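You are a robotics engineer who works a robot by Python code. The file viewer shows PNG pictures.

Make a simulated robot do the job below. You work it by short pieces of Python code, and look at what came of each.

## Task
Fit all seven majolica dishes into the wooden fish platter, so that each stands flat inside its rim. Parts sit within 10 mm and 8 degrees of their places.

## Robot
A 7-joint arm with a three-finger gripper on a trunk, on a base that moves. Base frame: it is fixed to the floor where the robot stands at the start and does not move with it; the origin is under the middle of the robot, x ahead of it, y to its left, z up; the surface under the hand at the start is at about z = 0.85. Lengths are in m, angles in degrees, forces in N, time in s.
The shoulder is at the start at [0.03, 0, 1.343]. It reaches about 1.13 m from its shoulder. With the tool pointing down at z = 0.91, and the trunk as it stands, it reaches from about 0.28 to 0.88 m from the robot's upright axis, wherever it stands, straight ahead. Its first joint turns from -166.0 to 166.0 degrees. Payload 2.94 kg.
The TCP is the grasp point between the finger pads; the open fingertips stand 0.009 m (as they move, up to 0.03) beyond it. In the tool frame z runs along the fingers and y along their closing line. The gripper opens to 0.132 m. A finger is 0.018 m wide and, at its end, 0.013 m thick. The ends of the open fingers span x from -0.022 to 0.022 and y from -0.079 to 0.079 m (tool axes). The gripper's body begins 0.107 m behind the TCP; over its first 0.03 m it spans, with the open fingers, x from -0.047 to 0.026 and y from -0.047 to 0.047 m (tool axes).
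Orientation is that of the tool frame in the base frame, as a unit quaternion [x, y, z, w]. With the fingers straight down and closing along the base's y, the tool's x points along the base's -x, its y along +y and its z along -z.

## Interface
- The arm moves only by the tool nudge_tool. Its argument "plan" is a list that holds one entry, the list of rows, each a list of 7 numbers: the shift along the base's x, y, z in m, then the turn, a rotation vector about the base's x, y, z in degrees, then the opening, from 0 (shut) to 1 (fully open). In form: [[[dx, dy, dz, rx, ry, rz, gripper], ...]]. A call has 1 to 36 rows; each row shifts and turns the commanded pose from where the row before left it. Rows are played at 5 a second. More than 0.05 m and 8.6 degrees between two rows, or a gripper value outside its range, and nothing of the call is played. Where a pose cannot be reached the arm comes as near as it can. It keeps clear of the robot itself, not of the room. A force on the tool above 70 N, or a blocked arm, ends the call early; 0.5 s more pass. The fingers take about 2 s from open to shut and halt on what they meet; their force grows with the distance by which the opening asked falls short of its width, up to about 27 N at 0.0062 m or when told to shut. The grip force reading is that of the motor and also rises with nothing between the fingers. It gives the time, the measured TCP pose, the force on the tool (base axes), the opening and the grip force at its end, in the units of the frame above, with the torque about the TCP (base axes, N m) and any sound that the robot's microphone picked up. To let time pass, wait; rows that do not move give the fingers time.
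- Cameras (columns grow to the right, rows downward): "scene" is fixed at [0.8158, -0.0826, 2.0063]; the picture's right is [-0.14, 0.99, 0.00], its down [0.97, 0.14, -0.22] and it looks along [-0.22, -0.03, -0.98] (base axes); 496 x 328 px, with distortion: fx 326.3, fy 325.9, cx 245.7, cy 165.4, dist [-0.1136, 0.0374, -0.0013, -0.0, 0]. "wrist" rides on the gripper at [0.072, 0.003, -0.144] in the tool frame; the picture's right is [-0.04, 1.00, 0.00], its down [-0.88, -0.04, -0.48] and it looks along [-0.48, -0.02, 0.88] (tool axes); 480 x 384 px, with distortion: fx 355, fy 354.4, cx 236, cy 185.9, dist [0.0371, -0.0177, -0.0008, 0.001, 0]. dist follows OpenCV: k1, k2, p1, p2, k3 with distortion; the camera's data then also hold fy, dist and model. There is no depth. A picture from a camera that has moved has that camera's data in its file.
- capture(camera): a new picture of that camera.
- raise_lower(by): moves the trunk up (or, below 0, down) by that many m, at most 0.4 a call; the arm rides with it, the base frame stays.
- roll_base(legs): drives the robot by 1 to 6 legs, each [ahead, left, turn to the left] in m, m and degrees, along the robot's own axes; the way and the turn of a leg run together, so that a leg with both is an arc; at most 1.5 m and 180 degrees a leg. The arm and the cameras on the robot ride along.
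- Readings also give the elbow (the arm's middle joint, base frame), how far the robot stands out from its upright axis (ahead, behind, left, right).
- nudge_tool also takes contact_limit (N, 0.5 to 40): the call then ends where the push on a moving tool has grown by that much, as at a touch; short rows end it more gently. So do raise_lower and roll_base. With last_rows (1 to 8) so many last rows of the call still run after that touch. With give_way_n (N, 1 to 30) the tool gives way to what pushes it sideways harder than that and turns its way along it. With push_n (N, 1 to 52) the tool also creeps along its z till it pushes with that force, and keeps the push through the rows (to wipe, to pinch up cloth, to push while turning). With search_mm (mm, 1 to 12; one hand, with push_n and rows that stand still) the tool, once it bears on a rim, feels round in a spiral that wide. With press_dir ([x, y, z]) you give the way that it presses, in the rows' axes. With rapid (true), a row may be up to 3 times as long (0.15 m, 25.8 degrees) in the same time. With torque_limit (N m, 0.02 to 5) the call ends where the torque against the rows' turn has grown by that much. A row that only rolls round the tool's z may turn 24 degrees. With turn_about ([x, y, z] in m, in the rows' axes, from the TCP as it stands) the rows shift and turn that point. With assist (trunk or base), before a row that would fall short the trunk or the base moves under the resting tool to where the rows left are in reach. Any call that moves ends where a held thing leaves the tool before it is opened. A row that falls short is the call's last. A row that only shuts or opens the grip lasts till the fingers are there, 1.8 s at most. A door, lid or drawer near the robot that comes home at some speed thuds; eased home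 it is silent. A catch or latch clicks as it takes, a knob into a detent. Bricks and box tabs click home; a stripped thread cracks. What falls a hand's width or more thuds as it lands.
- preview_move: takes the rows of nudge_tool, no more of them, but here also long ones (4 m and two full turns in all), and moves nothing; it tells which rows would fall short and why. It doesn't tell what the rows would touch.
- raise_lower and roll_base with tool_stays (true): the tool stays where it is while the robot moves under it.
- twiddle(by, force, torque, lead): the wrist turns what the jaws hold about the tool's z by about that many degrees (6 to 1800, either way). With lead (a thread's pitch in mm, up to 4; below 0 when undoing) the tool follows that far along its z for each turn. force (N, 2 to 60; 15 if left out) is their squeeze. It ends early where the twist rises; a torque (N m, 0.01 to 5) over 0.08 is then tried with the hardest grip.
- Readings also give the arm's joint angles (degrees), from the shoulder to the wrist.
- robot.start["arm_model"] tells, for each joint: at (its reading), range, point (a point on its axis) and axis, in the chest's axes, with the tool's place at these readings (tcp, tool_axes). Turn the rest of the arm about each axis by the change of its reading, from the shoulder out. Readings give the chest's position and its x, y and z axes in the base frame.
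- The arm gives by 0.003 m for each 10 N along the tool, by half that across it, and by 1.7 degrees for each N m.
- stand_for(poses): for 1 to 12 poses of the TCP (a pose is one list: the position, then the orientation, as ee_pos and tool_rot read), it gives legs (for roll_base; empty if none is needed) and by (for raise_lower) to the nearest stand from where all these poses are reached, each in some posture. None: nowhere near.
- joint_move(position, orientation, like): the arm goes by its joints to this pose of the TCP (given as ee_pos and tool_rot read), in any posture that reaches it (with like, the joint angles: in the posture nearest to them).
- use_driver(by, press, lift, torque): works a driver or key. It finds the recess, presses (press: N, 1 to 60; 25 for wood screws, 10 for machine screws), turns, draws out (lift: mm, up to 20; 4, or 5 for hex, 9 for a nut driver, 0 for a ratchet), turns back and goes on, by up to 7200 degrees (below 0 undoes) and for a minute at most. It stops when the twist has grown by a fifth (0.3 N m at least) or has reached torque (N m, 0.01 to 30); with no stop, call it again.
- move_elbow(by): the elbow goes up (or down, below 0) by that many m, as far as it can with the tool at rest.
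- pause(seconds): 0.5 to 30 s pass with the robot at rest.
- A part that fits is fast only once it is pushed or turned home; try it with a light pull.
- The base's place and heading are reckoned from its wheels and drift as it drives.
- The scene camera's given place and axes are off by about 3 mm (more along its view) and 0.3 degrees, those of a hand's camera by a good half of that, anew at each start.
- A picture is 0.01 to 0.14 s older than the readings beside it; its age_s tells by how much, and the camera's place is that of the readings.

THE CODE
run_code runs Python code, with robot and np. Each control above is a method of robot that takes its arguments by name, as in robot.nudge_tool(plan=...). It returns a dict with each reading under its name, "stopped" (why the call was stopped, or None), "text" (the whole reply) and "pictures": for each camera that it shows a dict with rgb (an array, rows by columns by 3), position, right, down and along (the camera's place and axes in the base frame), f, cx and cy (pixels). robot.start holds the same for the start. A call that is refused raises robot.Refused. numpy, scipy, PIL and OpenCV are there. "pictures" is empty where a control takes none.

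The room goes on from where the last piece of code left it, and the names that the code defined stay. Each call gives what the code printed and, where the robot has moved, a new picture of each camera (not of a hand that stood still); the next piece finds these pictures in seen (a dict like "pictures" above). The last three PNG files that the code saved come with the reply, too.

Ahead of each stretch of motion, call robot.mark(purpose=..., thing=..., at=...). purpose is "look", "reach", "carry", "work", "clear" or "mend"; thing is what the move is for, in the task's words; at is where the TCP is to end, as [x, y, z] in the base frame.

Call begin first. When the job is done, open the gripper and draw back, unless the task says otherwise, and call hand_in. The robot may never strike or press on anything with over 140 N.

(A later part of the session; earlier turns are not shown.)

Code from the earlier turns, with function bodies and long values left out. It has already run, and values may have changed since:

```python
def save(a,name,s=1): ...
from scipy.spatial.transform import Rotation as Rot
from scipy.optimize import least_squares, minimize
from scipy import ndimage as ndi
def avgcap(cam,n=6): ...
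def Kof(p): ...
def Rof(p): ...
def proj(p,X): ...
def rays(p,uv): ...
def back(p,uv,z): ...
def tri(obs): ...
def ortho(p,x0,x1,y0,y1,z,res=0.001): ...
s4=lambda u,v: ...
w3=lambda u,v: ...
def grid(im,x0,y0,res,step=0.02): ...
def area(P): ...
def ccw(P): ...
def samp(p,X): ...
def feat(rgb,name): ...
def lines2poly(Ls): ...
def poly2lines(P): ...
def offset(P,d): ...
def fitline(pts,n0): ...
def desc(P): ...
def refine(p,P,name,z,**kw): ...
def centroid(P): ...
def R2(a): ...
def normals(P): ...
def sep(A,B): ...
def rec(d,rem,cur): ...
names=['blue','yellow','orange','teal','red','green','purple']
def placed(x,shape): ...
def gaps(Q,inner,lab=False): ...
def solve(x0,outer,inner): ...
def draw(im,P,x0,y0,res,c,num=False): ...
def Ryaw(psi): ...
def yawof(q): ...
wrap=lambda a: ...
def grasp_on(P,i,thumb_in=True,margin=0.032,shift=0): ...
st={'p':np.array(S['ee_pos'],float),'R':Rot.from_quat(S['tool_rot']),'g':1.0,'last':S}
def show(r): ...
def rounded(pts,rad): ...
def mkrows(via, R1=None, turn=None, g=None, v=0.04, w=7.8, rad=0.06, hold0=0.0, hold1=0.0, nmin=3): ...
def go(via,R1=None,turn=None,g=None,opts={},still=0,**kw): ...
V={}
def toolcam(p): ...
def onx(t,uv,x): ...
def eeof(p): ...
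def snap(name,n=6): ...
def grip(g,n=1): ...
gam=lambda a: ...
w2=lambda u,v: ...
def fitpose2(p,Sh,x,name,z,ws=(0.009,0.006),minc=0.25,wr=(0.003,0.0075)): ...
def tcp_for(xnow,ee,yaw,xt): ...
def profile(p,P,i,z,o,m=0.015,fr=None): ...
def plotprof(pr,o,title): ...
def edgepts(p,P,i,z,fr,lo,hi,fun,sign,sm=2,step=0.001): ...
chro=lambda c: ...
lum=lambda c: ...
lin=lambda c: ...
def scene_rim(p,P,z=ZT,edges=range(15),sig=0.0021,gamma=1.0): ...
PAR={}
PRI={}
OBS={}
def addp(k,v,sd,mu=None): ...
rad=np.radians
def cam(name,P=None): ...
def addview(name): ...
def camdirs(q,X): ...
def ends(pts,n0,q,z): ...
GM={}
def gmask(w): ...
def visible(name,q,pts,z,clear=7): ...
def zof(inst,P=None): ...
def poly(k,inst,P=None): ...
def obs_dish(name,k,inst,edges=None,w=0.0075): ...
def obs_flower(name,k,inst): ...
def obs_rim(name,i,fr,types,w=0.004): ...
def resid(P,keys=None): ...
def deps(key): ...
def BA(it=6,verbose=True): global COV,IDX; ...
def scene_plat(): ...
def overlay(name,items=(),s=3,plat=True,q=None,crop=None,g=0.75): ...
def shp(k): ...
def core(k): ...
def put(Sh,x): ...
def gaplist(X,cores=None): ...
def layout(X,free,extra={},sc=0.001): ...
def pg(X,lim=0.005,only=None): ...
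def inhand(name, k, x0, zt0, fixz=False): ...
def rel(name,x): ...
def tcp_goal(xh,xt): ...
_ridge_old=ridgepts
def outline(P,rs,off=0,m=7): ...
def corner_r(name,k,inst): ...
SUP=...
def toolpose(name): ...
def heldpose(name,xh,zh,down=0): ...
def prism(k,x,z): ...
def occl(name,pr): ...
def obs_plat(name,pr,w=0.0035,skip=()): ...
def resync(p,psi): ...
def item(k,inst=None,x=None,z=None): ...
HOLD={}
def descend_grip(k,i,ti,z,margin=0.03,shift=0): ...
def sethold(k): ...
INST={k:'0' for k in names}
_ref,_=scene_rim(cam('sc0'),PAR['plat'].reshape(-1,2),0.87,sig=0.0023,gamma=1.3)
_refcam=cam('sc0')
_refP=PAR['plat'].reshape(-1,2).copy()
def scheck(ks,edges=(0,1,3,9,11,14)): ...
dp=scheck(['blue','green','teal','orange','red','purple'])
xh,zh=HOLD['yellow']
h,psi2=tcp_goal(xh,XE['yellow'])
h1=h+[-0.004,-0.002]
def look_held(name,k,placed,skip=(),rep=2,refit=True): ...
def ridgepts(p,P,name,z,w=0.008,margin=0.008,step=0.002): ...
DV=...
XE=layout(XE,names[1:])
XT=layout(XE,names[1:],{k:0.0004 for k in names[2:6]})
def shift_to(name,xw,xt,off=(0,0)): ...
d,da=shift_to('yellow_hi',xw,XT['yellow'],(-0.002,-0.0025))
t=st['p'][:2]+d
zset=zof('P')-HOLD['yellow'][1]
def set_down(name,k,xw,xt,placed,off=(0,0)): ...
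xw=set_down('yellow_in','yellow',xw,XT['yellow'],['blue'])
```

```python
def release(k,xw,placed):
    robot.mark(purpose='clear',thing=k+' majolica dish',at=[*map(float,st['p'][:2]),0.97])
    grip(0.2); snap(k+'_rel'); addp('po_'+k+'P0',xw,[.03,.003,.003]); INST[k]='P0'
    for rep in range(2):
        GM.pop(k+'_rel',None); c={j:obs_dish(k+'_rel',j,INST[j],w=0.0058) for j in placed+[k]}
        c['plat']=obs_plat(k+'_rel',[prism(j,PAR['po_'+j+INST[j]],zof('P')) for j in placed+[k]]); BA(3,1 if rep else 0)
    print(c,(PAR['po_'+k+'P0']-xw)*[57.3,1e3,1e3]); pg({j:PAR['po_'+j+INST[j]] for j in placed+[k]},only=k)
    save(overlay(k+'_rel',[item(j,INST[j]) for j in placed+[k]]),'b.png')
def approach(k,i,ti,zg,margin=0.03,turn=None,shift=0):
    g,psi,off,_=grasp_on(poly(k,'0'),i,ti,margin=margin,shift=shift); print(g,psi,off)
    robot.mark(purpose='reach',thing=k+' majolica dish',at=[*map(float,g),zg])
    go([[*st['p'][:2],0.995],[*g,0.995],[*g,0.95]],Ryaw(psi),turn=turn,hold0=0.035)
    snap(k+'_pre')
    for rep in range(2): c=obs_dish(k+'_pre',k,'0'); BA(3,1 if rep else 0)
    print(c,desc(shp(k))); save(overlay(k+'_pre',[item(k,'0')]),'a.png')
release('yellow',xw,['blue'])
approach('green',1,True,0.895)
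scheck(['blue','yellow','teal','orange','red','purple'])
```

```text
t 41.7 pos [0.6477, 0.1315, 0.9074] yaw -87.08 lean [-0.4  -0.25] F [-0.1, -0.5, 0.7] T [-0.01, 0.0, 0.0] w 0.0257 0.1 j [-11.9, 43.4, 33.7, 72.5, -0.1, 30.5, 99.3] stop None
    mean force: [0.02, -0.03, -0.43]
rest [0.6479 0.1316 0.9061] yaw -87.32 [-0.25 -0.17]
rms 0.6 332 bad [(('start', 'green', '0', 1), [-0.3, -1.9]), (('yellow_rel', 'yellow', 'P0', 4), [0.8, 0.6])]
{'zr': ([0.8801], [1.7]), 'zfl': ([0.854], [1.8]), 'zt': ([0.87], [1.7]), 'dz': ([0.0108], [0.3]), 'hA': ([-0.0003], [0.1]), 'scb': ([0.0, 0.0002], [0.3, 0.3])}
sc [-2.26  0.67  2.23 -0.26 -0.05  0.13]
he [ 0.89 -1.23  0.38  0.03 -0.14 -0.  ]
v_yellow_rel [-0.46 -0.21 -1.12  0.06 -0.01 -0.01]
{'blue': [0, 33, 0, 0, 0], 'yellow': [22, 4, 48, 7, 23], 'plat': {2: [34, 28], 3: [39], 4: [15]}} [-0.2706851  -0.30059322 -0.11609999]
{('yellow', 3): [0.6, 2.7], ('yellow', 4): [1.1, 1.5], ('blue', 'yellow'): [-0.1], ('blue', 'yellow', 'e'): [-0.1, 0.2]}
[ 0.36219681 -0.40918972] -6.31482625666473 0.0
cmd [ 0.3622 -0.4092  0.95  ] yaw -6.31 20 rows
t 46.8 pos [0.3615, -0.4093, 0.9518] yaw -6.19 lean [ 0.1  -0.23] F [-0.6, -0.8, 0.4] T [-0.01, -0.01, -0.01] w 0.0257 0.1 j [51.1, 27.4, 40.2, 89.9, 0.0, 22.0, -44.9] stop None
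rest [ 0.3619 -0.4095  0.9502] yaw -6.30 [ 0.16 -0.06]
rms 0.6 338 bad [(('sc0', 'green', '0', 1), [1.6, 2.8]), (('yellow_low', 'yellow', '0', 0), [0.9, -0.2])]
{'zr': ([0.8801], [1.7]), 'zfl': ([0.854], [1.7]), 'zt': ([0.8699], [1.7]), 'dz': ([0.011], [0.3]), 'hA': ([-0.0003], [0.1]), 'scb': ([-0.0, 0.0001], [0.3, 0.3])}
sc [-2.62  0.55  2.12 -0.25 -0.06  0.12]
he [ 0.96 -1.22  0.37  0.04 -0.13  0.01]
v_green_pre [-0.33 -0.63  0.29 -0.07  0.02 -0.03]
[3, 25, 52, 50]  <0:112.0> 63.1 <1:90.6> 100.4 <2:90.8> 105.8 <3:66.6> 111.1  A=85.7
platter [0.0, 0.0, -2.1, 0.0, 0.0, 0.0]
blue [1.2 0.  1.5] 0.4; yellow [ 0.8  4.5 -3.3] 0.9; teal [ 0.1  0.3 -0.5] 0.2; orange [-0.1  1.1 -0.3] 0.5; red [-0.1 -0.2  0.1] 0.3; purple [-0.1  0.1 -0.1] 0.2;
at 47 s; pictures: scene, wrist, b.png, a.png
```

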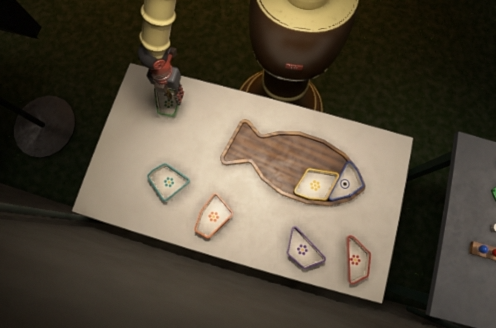

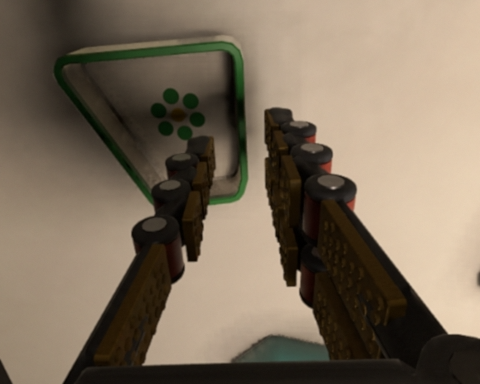

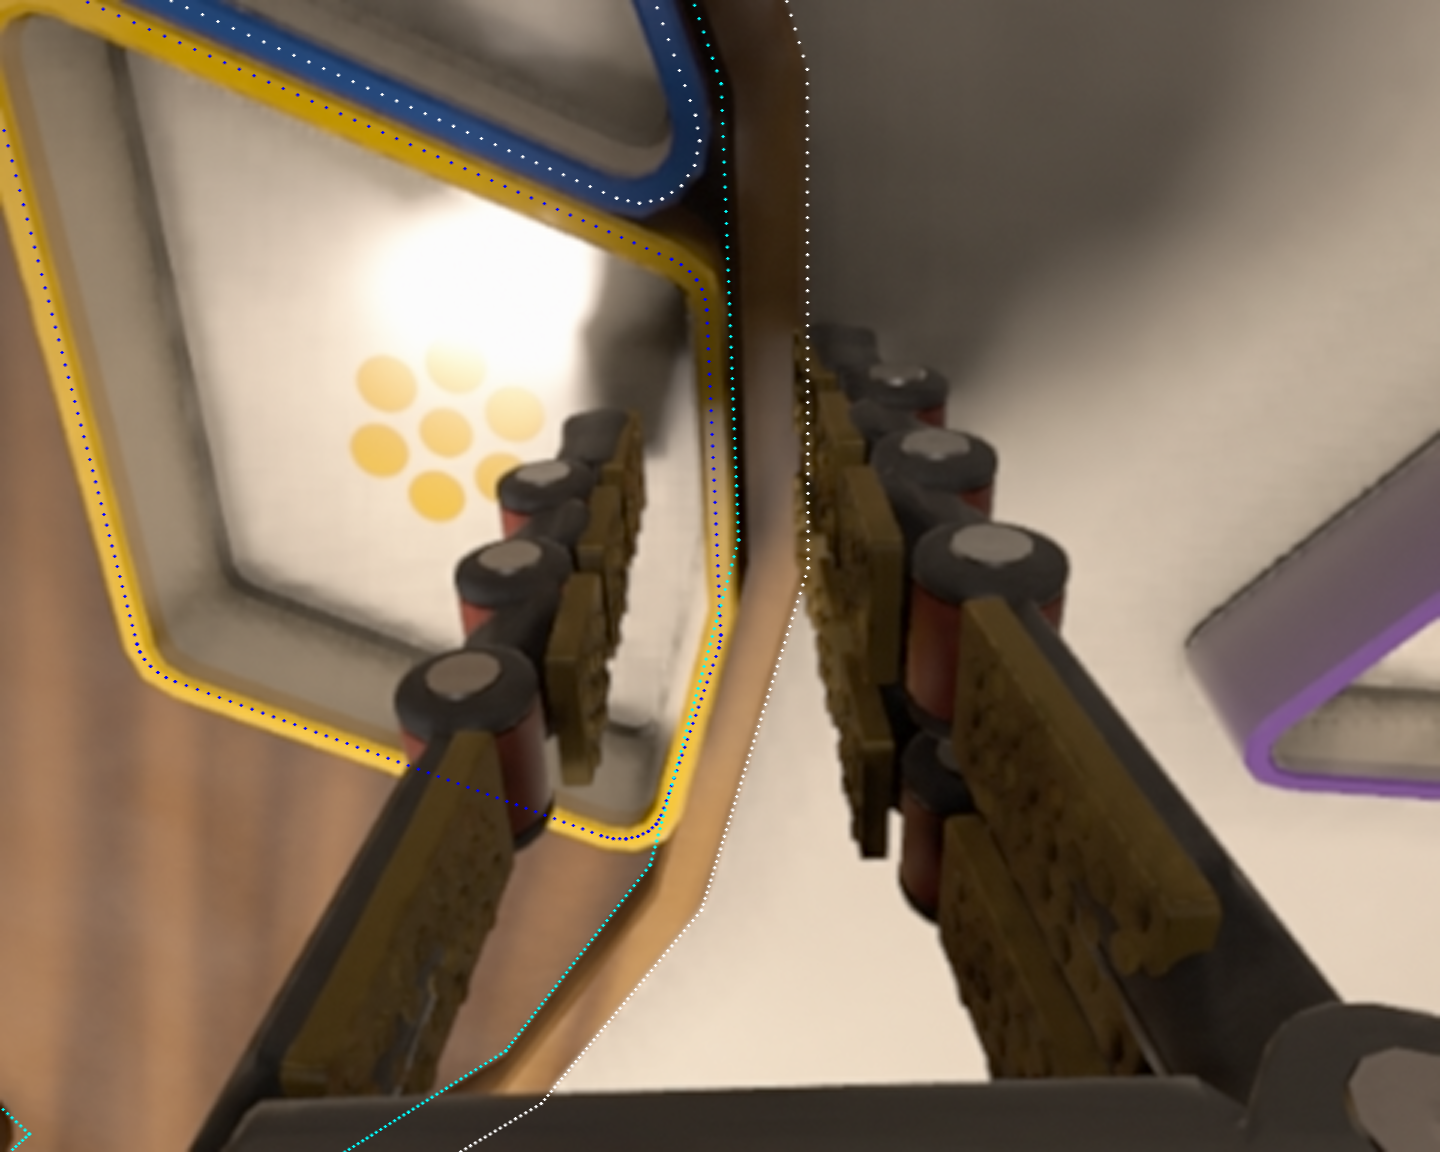

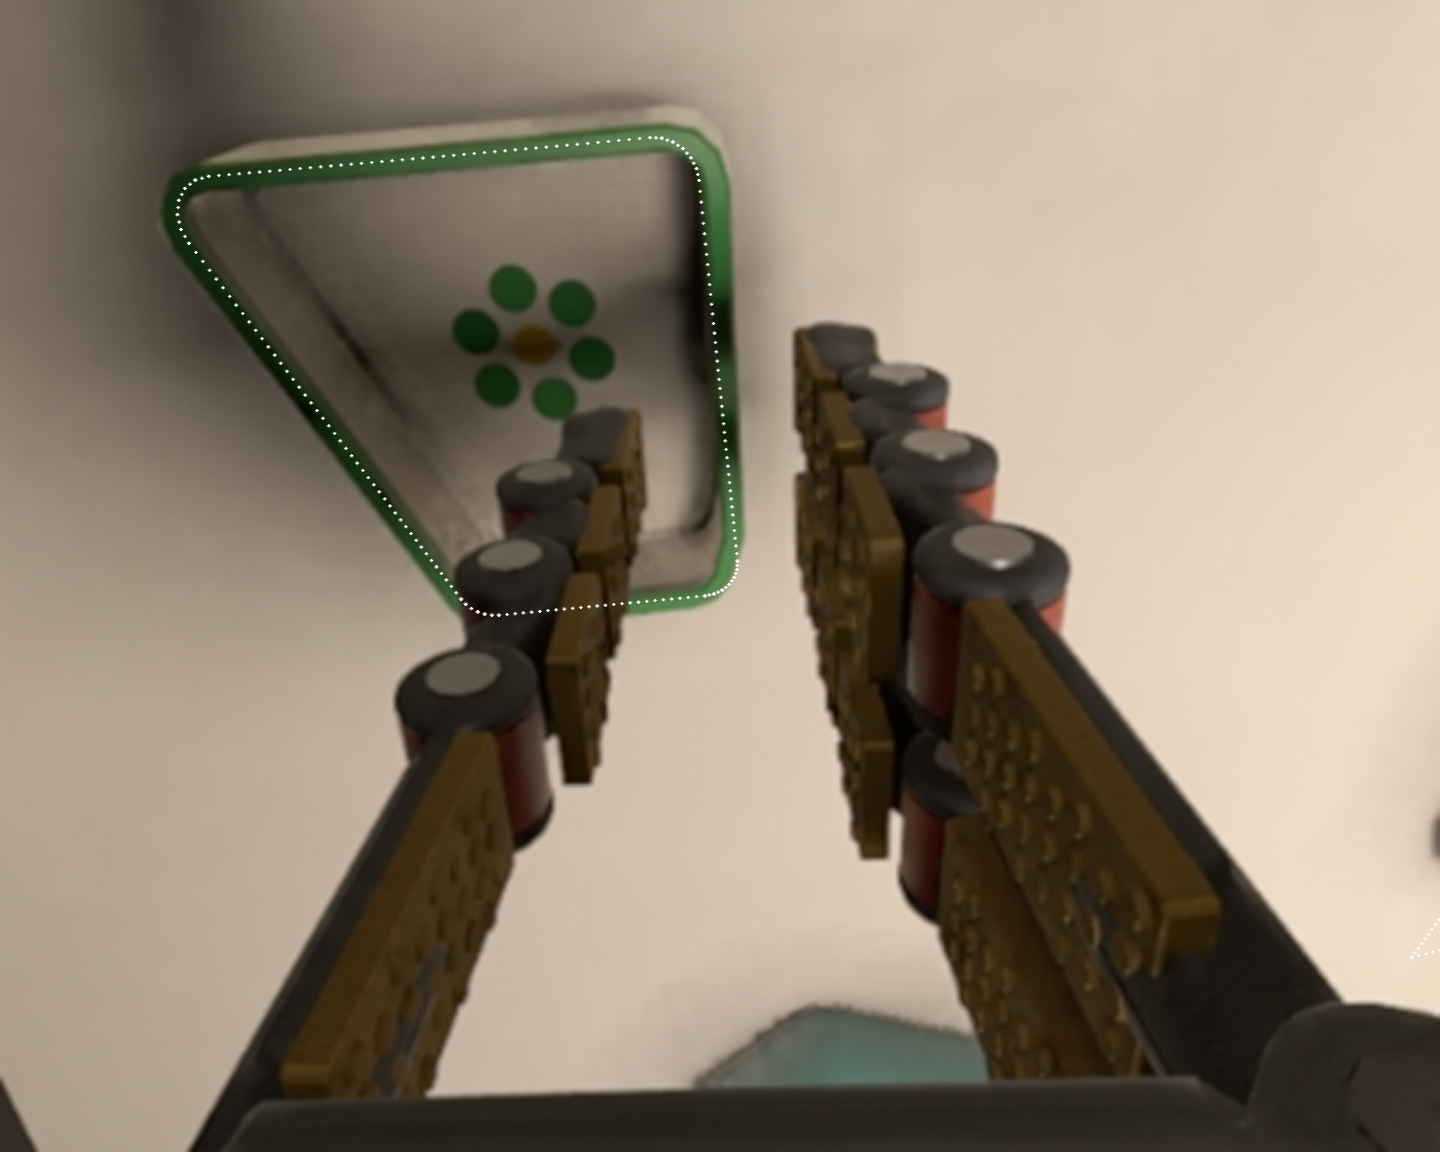

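```python
REF={'blue':(25,55,120),'yellow':(200,150,15),'green':(45,105,40),'teal':(40,130,120),'orange':(225,110,45),'purple':(110,65,140),'red':(150,35,25)}
def chv(c):
    c=np.maximum(np.asarray(c,float),0)/[1,.88,.74]; c=c/(c.sum(-1,keepdims=True)+12); return (c[...,0]-.5*c[...,1]-.5*c[...,2])+1j*0.866*(c[...,1]-c[...,2])
def likeness(c,name):
    z=chv(c)/chv(REF[name]); return np.minimum(np.abs(z),1.2)*np.exp(-(np.angle(z)/rad(18 if name in('yellow','orange','red') else 32))**2)
def ridgepts(p,P,name,z,w=0.008,margin=0.008,step=0.002):
    if p['rgb'].shape[0]==328: return _ridge_old(p,P,name,z,w,margin+0.003,step)
    res=[]; h=0.0002
    for i in range(len(P)):
        a,b=P[i],P[(i+1)%len(P)]; L=np.linalg.norm(b-a); t=(b-a)/L; n=np.array([t[1],-t[0]])
        ts=(a-p['position'][:2])@n/(p['position'][2]-z); sg=-1 if ts<-0.15 else 1; Wh=0.0025+(0.0018*abs(ts)); o=np.arange(-w,w,h)
        def mg(j):
            u=P[j-1]-P[j%len(P)]; v=P[(j+1)%len(P)]-P[j%len(P)]
            an=np.arccos(u@v/np.linalg.norm(u)/np.linalg.norm(v)); return 0.003+(margin+0.003)/np.tan(an/2)
        ss=np.arange(mg(i)+(0.008 if (name,i)==('green',1) else 0),L-mg(i+1),step); XY=a+ss[:,None,None]*t+sg*(Wh+o[None,:,None])*n
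        uv=proj(p,np.c_[XY[:,len(o)//2],np.full(len(ss),z)]); gm=gmask(p['w']) if i==0 else gm
        ok=ndi.map_coordinates(gm,[uv[:,1],uv[:,0]],order=1)>2; ss=ss[ok]; XY=XY[ok]
        if len(ss)<4: res.append(np.zeros((0,4))); continue
        c=samp(p,np.concatenate([XY,np.full(XY.shape[:2]+(1,),z)],-1)); lk=ndi.uniform_filter1d(likeness(c,name),9,axis=1)
        gv=np.linalg.norm(ndi.gaussian_filter1d(np.maximum(c+10,0)**0.75,1.5,axis=1,order=1,mode='nearest'),axis=2)
        sh=lambda A,k:ndi.shift(A,(0,k),order=0,mode='nearest'); ins=np.maximum((sh(lk,8)+sh(lk,15))/2-sh(lk,-9),0); Sx=np.sqrt(gv)*ins
        u=(ss-ss.mean())/max(ss[-1]-ss[0],0.04); best=(-1,)
        for sl in np.arange(-20,21):
            idx=np.clip(np.round(np.arange(len(o))[None,:]+sl*u[:,None]).astype(int),0,len(o)-1); v=np.take_along_axis(Sx,idx,1).sum(0); v[:12]=0; v[-12:]=0; k=np.argmax(v)
            if v[k]>best[0]: best=(v[k],idx[:,k])
        pts=[]
        for s,k,g2,iv in zip(ss,best[1],gv,ins):
            if k<6 or k>len(o)-7: continue
            l=k+np.argmax(g2[k-4:k+5])-4
            if abs(l-k)==4: continue
            e=o[l]+h*0.5*(g2[l-1]-g2[l+1])/(g2[l-1]-2*g2[l]+g2[l+1]-1e-12); pts.append(np.r_[a+s*t+sg*e*n,0.005,iv[k]*1.6])
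        res.append(np.array(pts).reshape(-1,4))
    return res
DV+=[('yellow_rel','yellow','P0'),('yellow_rel','blue','P0'),('yellow_set','blue','P0'),('yellow_in','blue','P0'),('yellow_hi','blue','P0'),('green_pre','green','0'),('yellow_in','purple','0'),('yellow_rel','purple','0'),('yellow_set','purple','0')]
GM.clear()
for rep in range(2): c=[obs_dish(*a) for a in DV]; BA(3,8 if rep else 0)
print(c)
for k in names: print(k,desc(shp(k)))
save(overlay('green_pre',[item('green','0')]),'a.png'); save(overlay('yellow_rel',[item('yellow','P0'),item('blue','P0')]),'b.png')
save(overlay('scN',[item(k,INST[k]) for k in names],s=8,crop=(110,220,210,380)),'c.png')
for k in ['blue','yellow']: XE[k]=PAR['po_'+k+'P0']
XE=layout(XE,names[2:]); pg(XE)
```

```text
rms 1.08 364 bad [(('yellow_rel', 'yellow', 'P0', 1), [2.4, 2.4])]
{'zr': ([0.8804], [1.7]), 'zfl': ([0.8542], [1.7]), 'zt': ([0.8699], [1.7]), 'dz': ([0.0098], [0.3]), 'hA': ([-0.0003], [0.1]), 'scb': ([-0.0, 0.0001], [0.3, 0.3])}
sc [-2.92  0.67  1.31 -0.26 -0.07  0.09]
he [ 0.84 -1.17  0.3   0.01 -0.08  0.02]
v_yellow_pre [ 0.34  0.1   0.98 -0.04 -0.02 -0.04]
v_yellow_low [ 0.17  0.18 -0.17  0.02 -0.01 -0.01]
v_yellow_grip [-0.   -0.   -0.6   0.05 -0.   -0.  ]
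v_yellow_hi [ 0.21  0.28  0.58 -0.03 -0.04 -0.04]
v_yellow_in [-0.3  -0.03  0.41 -0.04  0.   -0.02]
v_yellow_set [ 0.36 -0.45 -0.27 -0.01  0.    0.06]
v_yellow_rel [-0.43 -0.23 -0.87  0.04  0.05  0.02]
v_green_pre [-0.43 -0.19  0.53 -0.04  0.02 -0.01]
[[26, 43, 50, 54], [16, 44, 30, 29, 21], [16, 19, 49, 56, 48], [57, 48, 23, 5, 58], [23, 0, 30, 35, 26], [0, 71, 30, 29, 11], [4, 82, 24, 29, 13], [0, 24, 28, 29, 25], [4, 31, 0, 21, 29], [17, 83, 38, 31, 30], [27, 30, 52, 57, 50], [37, 22, 66, 47, 41], [58, 59, 25, 10, 60], [30, 40, 48, 87], [27, 50, 52, 55], [38, 39, 83, 48], [4, 63, 30, 29, 13], [26, 29, 48, 55, 16], [26, 29, 46, 43, 21], [0, 0, 49, 46, 31], [0, 0, 0, 0, 22], [0, 0, 0, 0, 3], [0, 0, 0, 0, 3], [0, 0, 27, 27], [26, 29, 48, 44, 21], [0, 30, 0, 0, 0], [0, 30, 0, 0, 0], [0, 26, 0, 0, 0], [0, 21, 0, 0, 0], [1, 43, 50, 48], [0, 0, 15, 12], [0, 0, 14, 12], [0, 0, 14, 12]]
blue  <0:162.3> 47.1 <1:68.2> 170.2 <2:45.8> 88.5 <3:159.0> 59.6 <4:104.7> 58.0  A=88.9
yellow  <0:76.2> 59.4 <1:165.5> 56.9 <2:115.5> 104.0 <3:69.2> 112.1 <4:113.6> 100.2  A=112.7
orange  <0:161.2> 69.7 <1:102.4> 53.5 <2:105.6> 121.1 <3:93.3> 97.3 <4:77.5> 80.6  A=107.5
teal  <0:85.3> 117.2 <1:73.5> 112.7 <2:116.0> 48.7 <3:165.1> 27.9 <4:100.1> 113.9  A=108.3
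red  <0:64.0> 71.9 <1:125.0> 74.4 <2:125.1> 106.3 <3:45.9> 179.0  A=90.2
green  <0:111.1> 62.2 <1:94.1> 99.5 <2:88.0> 109.1 <3:66.8> 110.6  A=86.3
purple  <0:119.5> 73.4 <1:119.5> 85.4 <2:65.5> 166.3 <3:55.5> 102.0  A=97.2
{('blue', 4): [1.5], ('blue', 5): [2.0, 2.4], ('blue', 6): [1.7, 2.3], ('blue', 7): [0.1, 0.4], ('blue', 8): [-0.1, 0.2], ('yellow', 3): [1.5, 2.2], ('yellow', 4): [1.0, 1.3], ('orange', 10): [0.5, 1.4], ('orange', 11): [1.5, 2.4], ('orange', 12): [4.9], ('teal', 2): [1.6, 2.0], ('teal', 3): [1.0, 2.0], ('red', 1): [2.4, 2.8], ('red', 2): [0.2], ('red', 11): [3.6], ('red', 12): [0.2, 2.0], ('green', 8): [0.3], ('green', 9): [2.5, 2.6], ('purple', 0): [0.9, 1.0], ('purple', 13): [0.9, 1.2], ('purple', 14): [0.7, 0.9], ('blue', 'yellow'): [0.2], ('blue', 'green'): [1.6], ('yellow', 'teal'): [1.6], ('yellow', 'green'): [0.8], ('orange', 'teal'): [1.1], ('orange', 'red'): [0.8], ('orange', 'green'): [0.7], ('teal', 'red'): [1.2], ('teal', 'green'): [1.3], ('red', 'purple'): [1.3], ('blue', 'green', 'e'): [1.6, 1.8], ('blue', 'yellow', 'e'): [0.3, 0.2], ('green', 'yellow', 'e'): [0.8, 0.8], ('green', 'orange', 'e'): [1.8, 0.7], ('yellow', 'teal', 'e'): [1.6, 1.6], ('teal', 'orange', 'e'): [1.1, 1.5], ('red', 'teal', 'e'): [1.2, 1.5], ('red', 'orange', 'e'): [0.8, 1.6], ('red', 'purple', 'e'): [1.3, 3.0]}
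at 47 s; pictures: a.png, b.png, c.png
```

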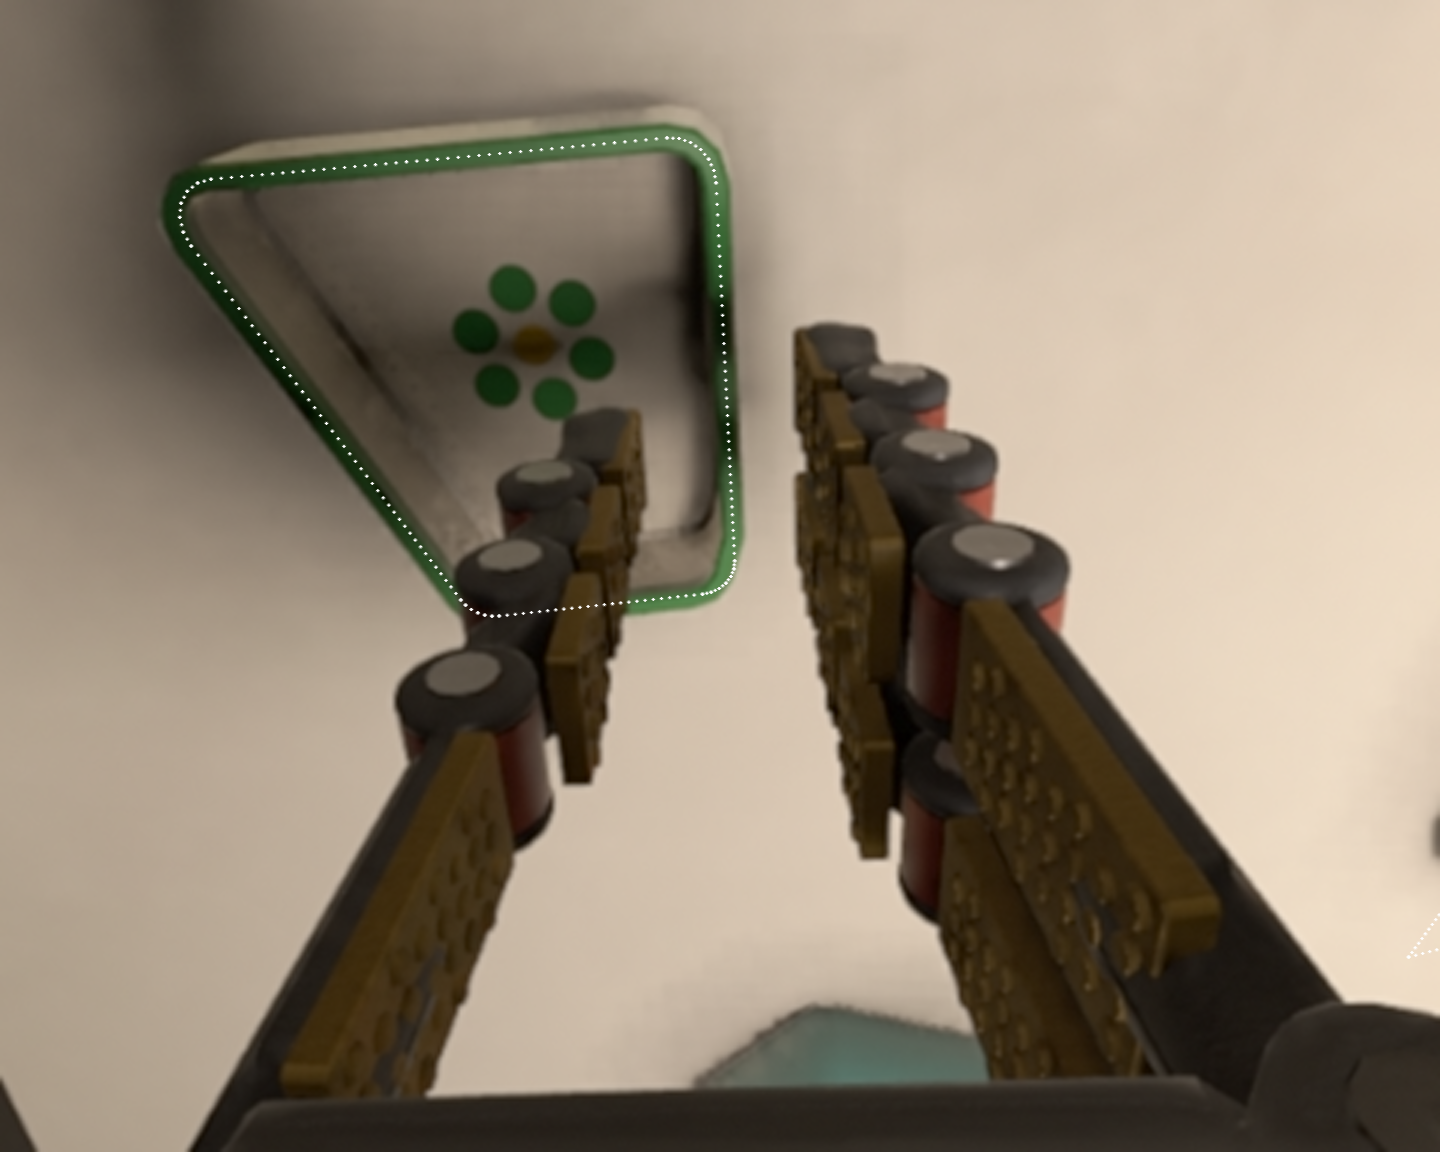

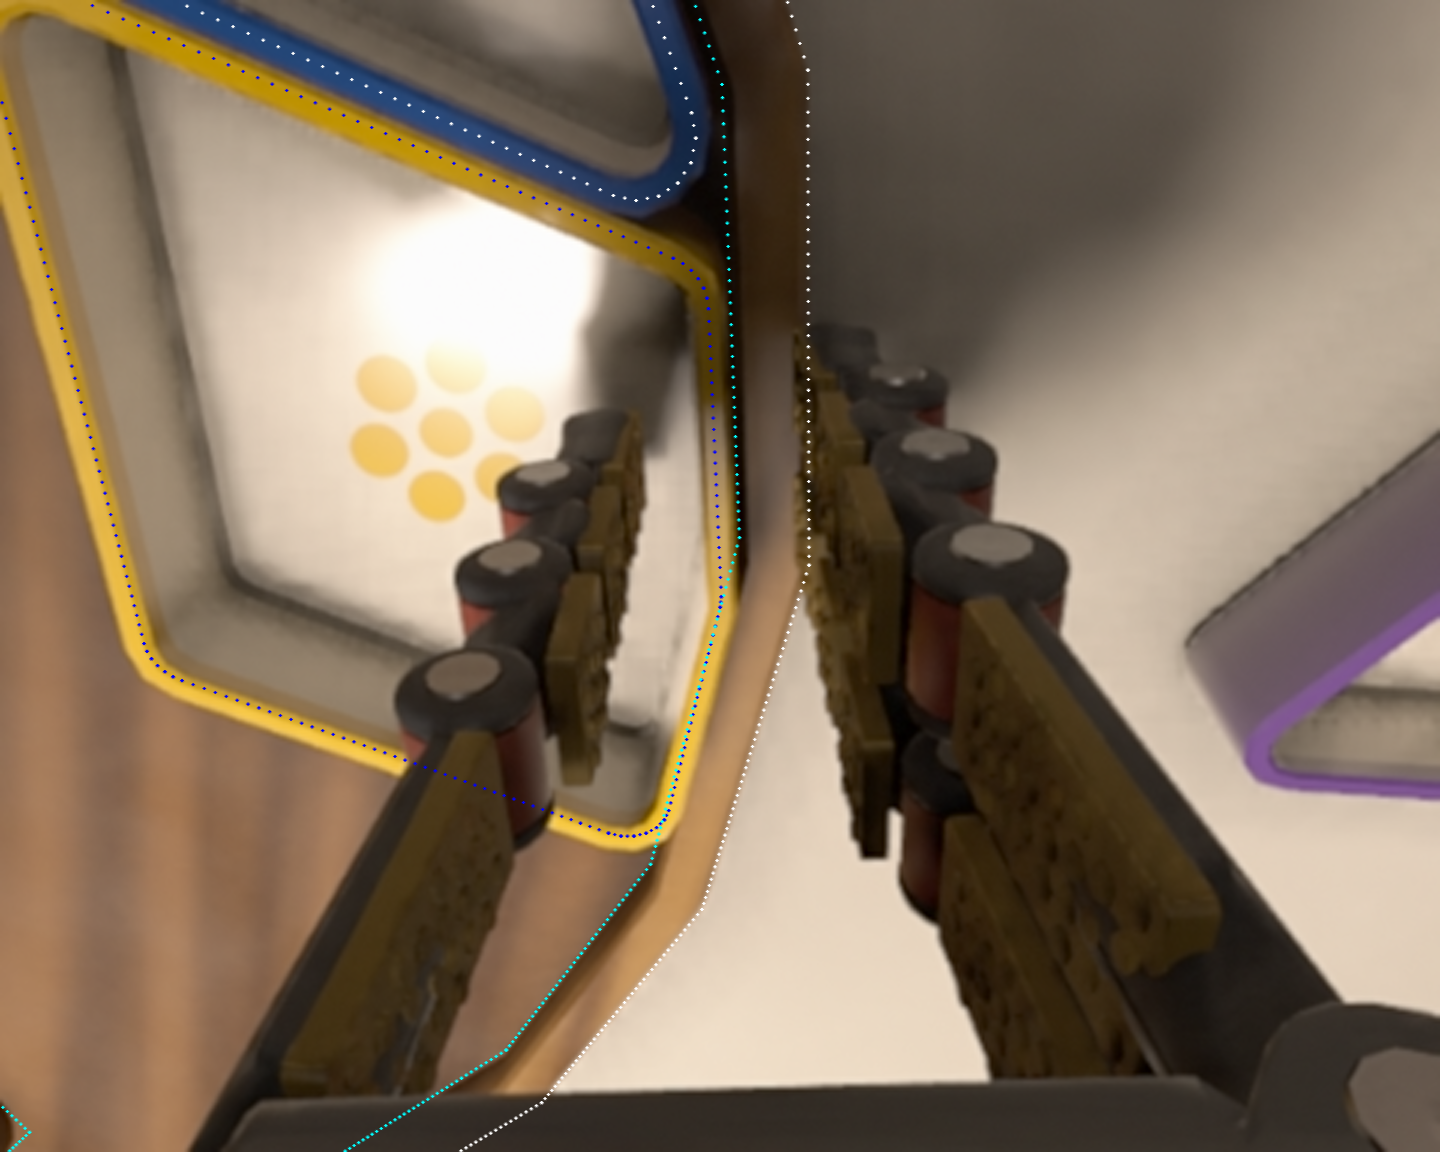

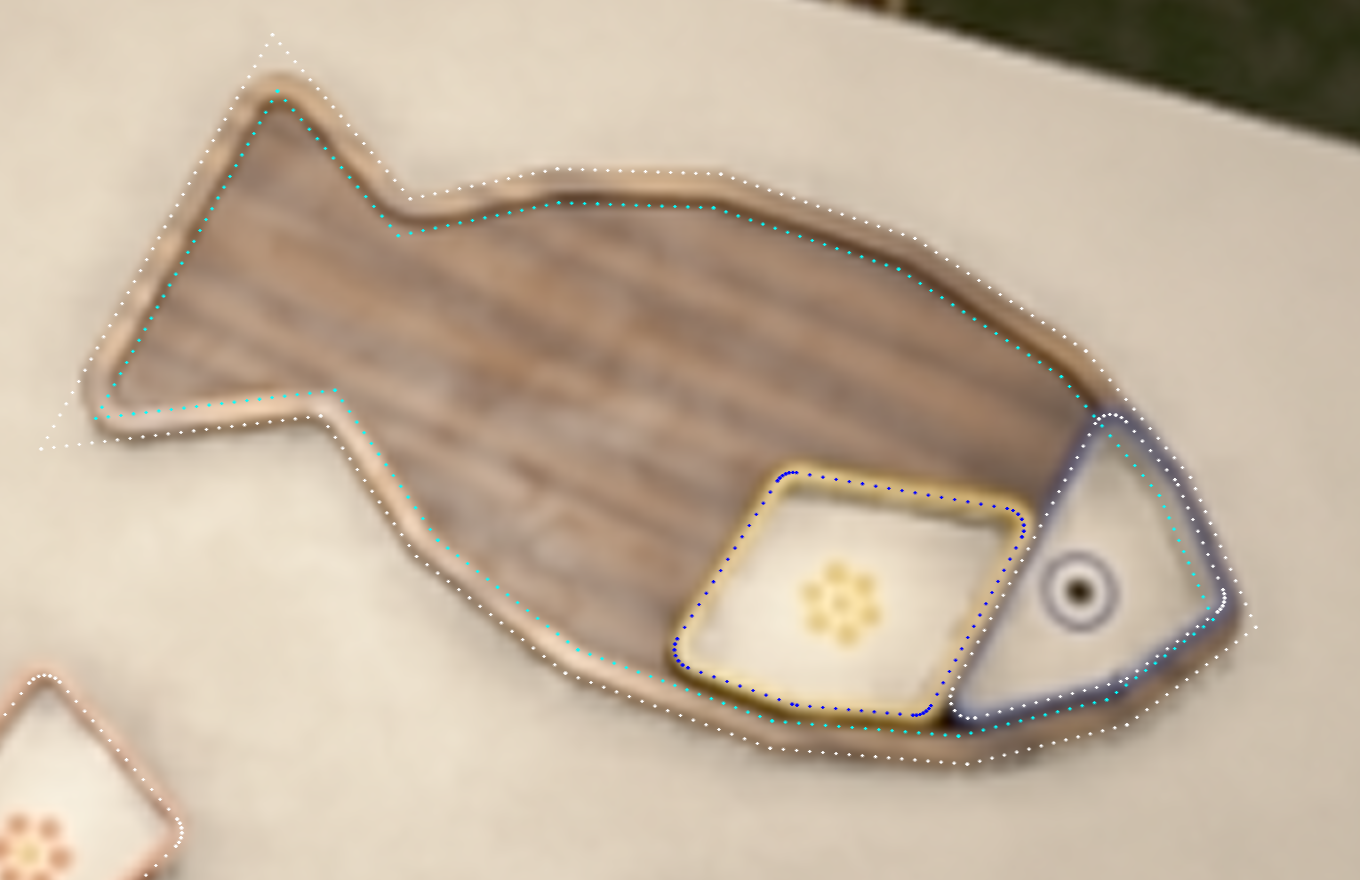

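```python
OBS.pop(('yellow_rel','yellow','P0',1))
_gl=gaplist; RELAX={('green',8):0.0012}
def gaplist(X,cores=None): return [(l,v+RELAX.get(l,0)) for l,v in _gl(X,cores)]
descend_grip('green',1,True,0.8945)
save(overlay('green_grip',[item('green','2')]),'a.png')
for k in ['blue','yellow']: XE[k]=PAR['po_'+k+'P0']
XE=layout(XE,names[2:]); pg(XE,only='green')
def roomy(k,X,placed,rmax):
    # the pose near the target with the most room, for coming down
    cs={j:core(j) for j in placed+[k]}
    def f(d):
        g=np.array([v for l,v in gaplist({**{j:X[j] for j in placed},k:X[k]+[0,*d]},cs) if k in l]); return np.log(np.exp(-g/0.0005).sum())+max(0,np.linalg.norm(d)-rmax)**2*1e7
    s=minimize(f,[0,0],method='Nelder-Mead',options=dict(initial_simplex=[[0,0],[.002,0],[0,.002]],xatol=1e-4,fatol=1e-2)); print('roomy',np.round(s.x*1000,1)); pg({**{j:X[j] for j in placed},k:X[k]+[0,*s.x]},0.009,k); return s.x
roomy('green',XE,['blue','yellow'],0.008)
```

```text
cmd [ 0.3624 -0.4076  0.8945] yaw -5.56 6 rows
t 48.5 pos [0.3629, -0.4081, 0.8958] yaw -5.73 lean [-0.11  0.01] F [-0.7, 0.0, 0.4] T [-0.01, 0.01, -0.01] w 0.0257 0.0 j [51.0, 33.6, 41.8, 86.0, 0.0, 18.3, -45.3] stop None
rest [ 0.3611 -0.4079  0.894 ] yaw -5.75 [-0.13  0.01]
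[3, 40, 51, 52]
{1: [0.5, 0.6], 2: [1.4, 1.4], 3: [-1.2, -1.4]}
t 50.3 pos [0.3632, -0.408, 0.896] yaw -5.27 lean [-0.12 -0.11] F [-0.1, -1.0, -0.6] T [0.09, -0.01, 0.02] w 0.0046 25.9 j [50.9, 33.6, 41.8, 86.0, -0.3, 18.3, -45.3] stop None
    mean force: [-0.04, -0.11, -0.07]
rest [ 0.3613 -0.4078  0.8942] yaw -5.40 [-0.14 -0.09]
rms 0.43 372 bad []
{'zr': ([0.8802], [1.7]), 'zfl': ([0.8541], [1.7]), 'zt': ([0.8698], [1.7]), 'dz': ([0.0098], [0.3]), 'hA': ([-0.0003], [0.1]), 'scb': ([-0.0, 0.0001], [0.3, 0.3])}
sc [-2.86  0.75  1.22 -0.27 -0.06  0.07]
he [ 0.78 -1.24  0.26  0.01 -0.05  0.03]
v_green_pre [-0.67 -0.07  0.55 -0.03  0.05 -0.02]
v_green_low [ 0.72 -0.43  0.14 -0.03 -0.05  0.01]
v_green_grip [ 0. -0.  0.  0. -0. -0.]
[[3, 41, 51, 53], [0, 0, 50, 54]]  <0:111.2> 62.0 <1:94.2> 99.6 <2:88.0> 109.4 <3:66.6> 111.0  A=86.5 [ 0.25559243 -0.90374706  0.07996883]
green_grip [0, 0, 51, 54] flat [  5.6   -0.91 -43.85 -13.94] 0.1 free [  5.62  -0.91 -43.77 -13.89  -0.05  -0.08] 0.1
{('green', 8): [0.6], ('green', 9): [1.7, 1.7], ('green', 10): [4.4], ('blue', 'green'): [1.3], ('yellow', 'green'): [0.9], ('orange', 'green'): [0.8], ('teal', 'green'): [1.5], ('blue', 'green', 'e'): [1.3, 1.3], ('green', 'yellow', 'e'): [0.9, 1.2], ('green', 'orange', 'e'): [1.8, 0.8]}
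roomy [-3.  -7.4]
{('green', 8): [3.7], ('green', 9): [2.5, 2.5], ('green', 10): [2.9], ('yellow', 'green'): [3.7], ('green', 'yellow', 'e'): [3.7, 3.9]}
at 50 s; pictures: scene, wrist, a.png
```

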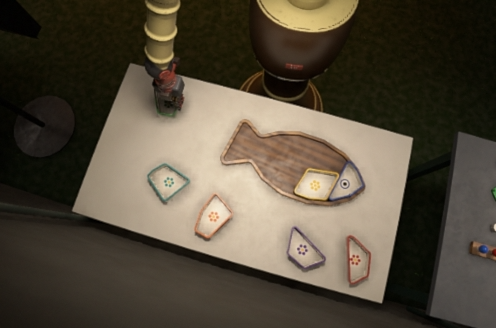

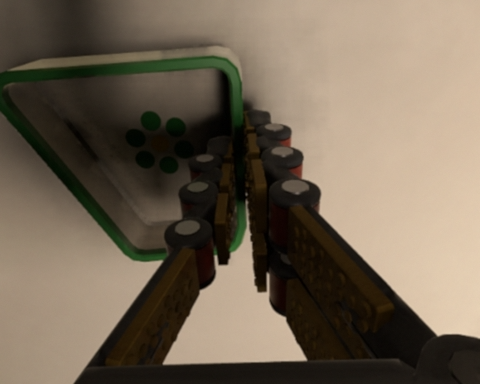

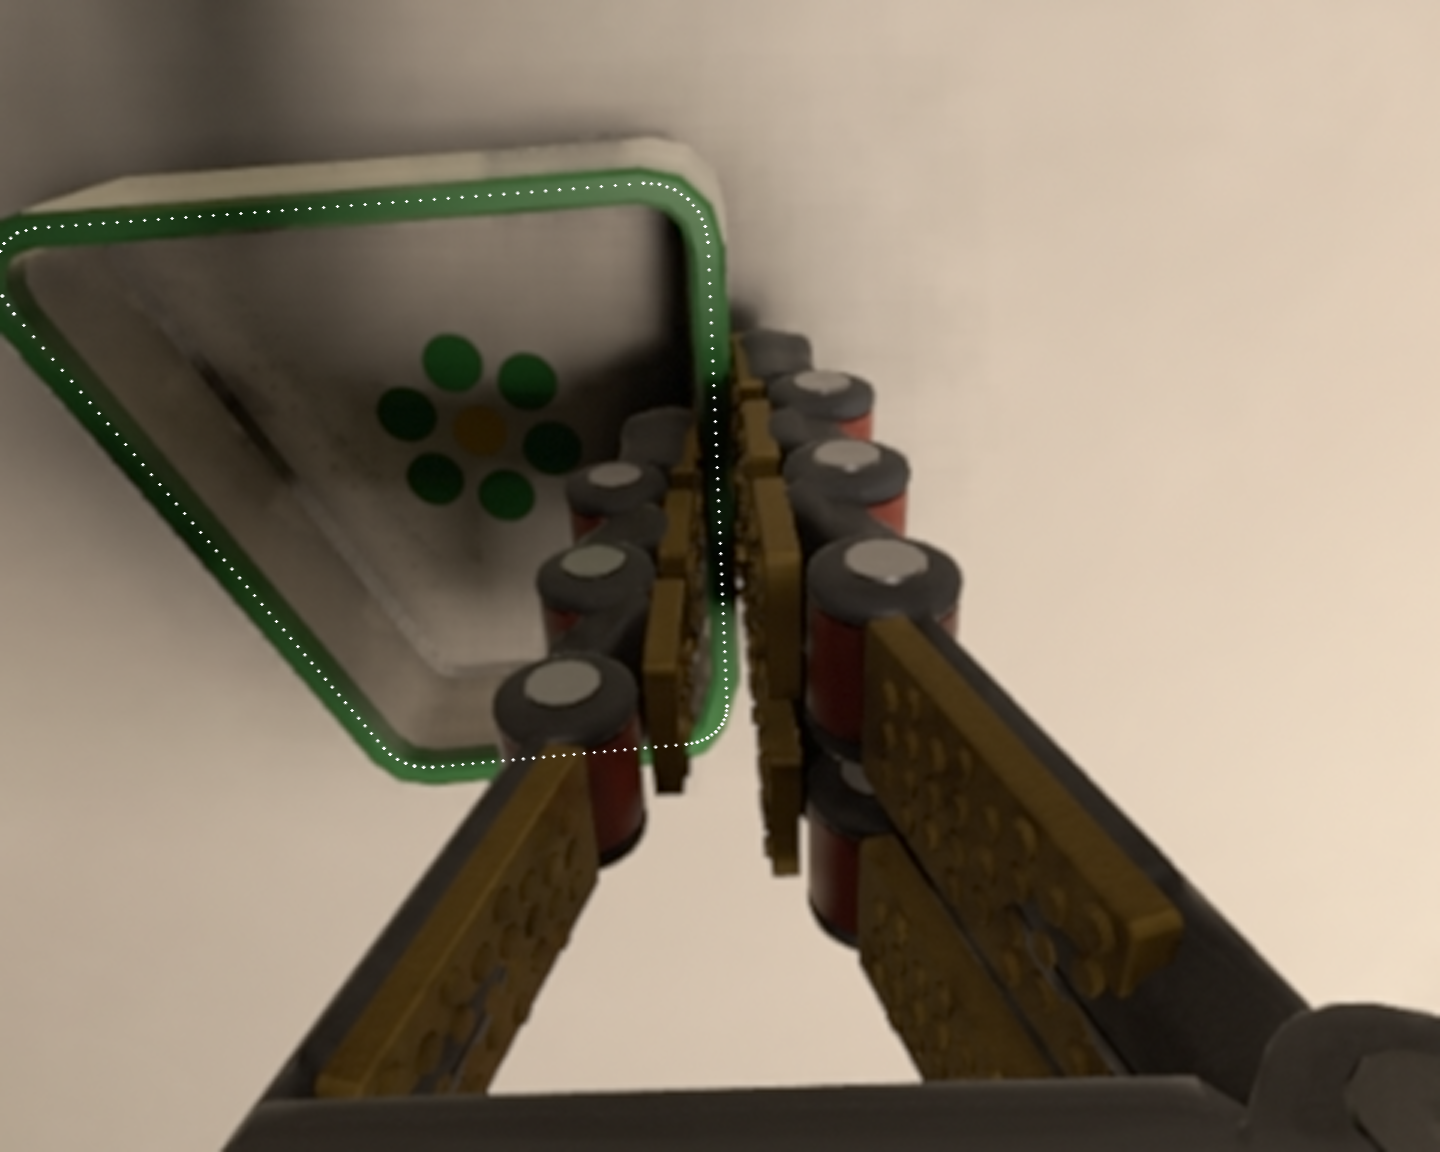

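```python
for k in PAR:
    if k.startswith('v_'): PRI[k][1][:3]=[0.0007,0.0007,0.0005]
def addview(name):
    if not name.startswith('sc') and 'v_'+name not in PAR: addp('v_'+name,np.zeros(6),[.0007,.0007,.0005]+[rad(.08)]*3)
def carry(k,xt,off,placed,turn=None,above=0.042):
    xh,zh=HOLD[k]; h,psi2=tcp_goal(xh,xt); zset=zof('P')-zh; print(h,psi2,zset)
    robot.mark(purpose='carry',thing=k+' majolica dish',at=[*map(float,h),float(zset)]); h1=h+off
    go([[*st['p'][:2],0.995],[*h1,0.995],[*h1,zset+above]],Ryaw(psi2),turn=turn,hold0=0.035,v=0.038)
    snap(k+'_hi'); return look_held(k+'_hi',k,placed,refit=False)
dp=scheck(['blue'],edges=(0,1,9,11,14)); assert np.abs(dp).max()<1.5
offg=np.array([-0.0027,-0.007])
xw=carry('green',XE['green'],offg,['blue','yellow'])
```

```text
platter [0.0, 0.0, 0.0, 0.0, 0.0]
blue [0.9 0.9 1.1] 0.5; 
[0.46298017 0.18581375] 63.07936893487914 0.9039878469766066
cmd [0.4603 0.1788 0.946 ] yaw 63.08 21 rows
t 55.6 pos [0.4617, 0.1799, 0.9477] yaw 63.18 lean [0.26 0.02] F [0.0, 0.2, -1.7] T [0.05, 0.11, 0.01] w 0.0046 26.4 j [-22.6, 22.1, 44.7, 97.2, -0.3, 15.5, -40.2] stop None
rest [0.4611 0.1792 0.9459] yaw 62.95 [0.24 0.  ]
green_hi [0, 0, 48, 53] flat [  5.71  -0.82 -44.02 -13.94] 0.09 free [ 5.680e+00 -8.200e-01 -4.393e+01 -1.390e+01 -1.300e-01 -2.000e-02] 0.09
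rms 0.43 382 bad []
{'zr': ([0.8804], [1.7]), 'zfl': ([0.8543], [1.7]), 'zt': ([0.8697], [1.7]), 'dz': ([0.0099], [0.3]), 'hA': ([-0.0003], [0.1]), 'scb': ([-0.0001, 0.0001], [0.3, 0.3])}
sc [-2.84  0.36  1.23 -0.25 -0.05  0.08]
he [ 0.68 -1.28  0.29  0.01 -0.06  0.02]
v_green_hi [ 0.11  0.27 -0.29 -0.01  0.02  0.03]
{'blue': [0, 30, 37, 2, 0], 'yellow': [0, 0, 38, 0, 0], 'plat': {9: [15], 10: [8]}} held at [68.5818  0.4998  0.1587] above by 0.0415
{('green', 8): [4.0], ('green', 9): [3.2, 3.3], ('green', 10): [4.0], ('blue', 'green'): [7.8], ('yellow', 'green'): [2.8], ('blue', 'green', 'e'): [7.8, 7.9], ('green', 'yellow', 'e'): [2.8, 2.9]}
at 56 s; pictures: scene, wrist, a.png
```

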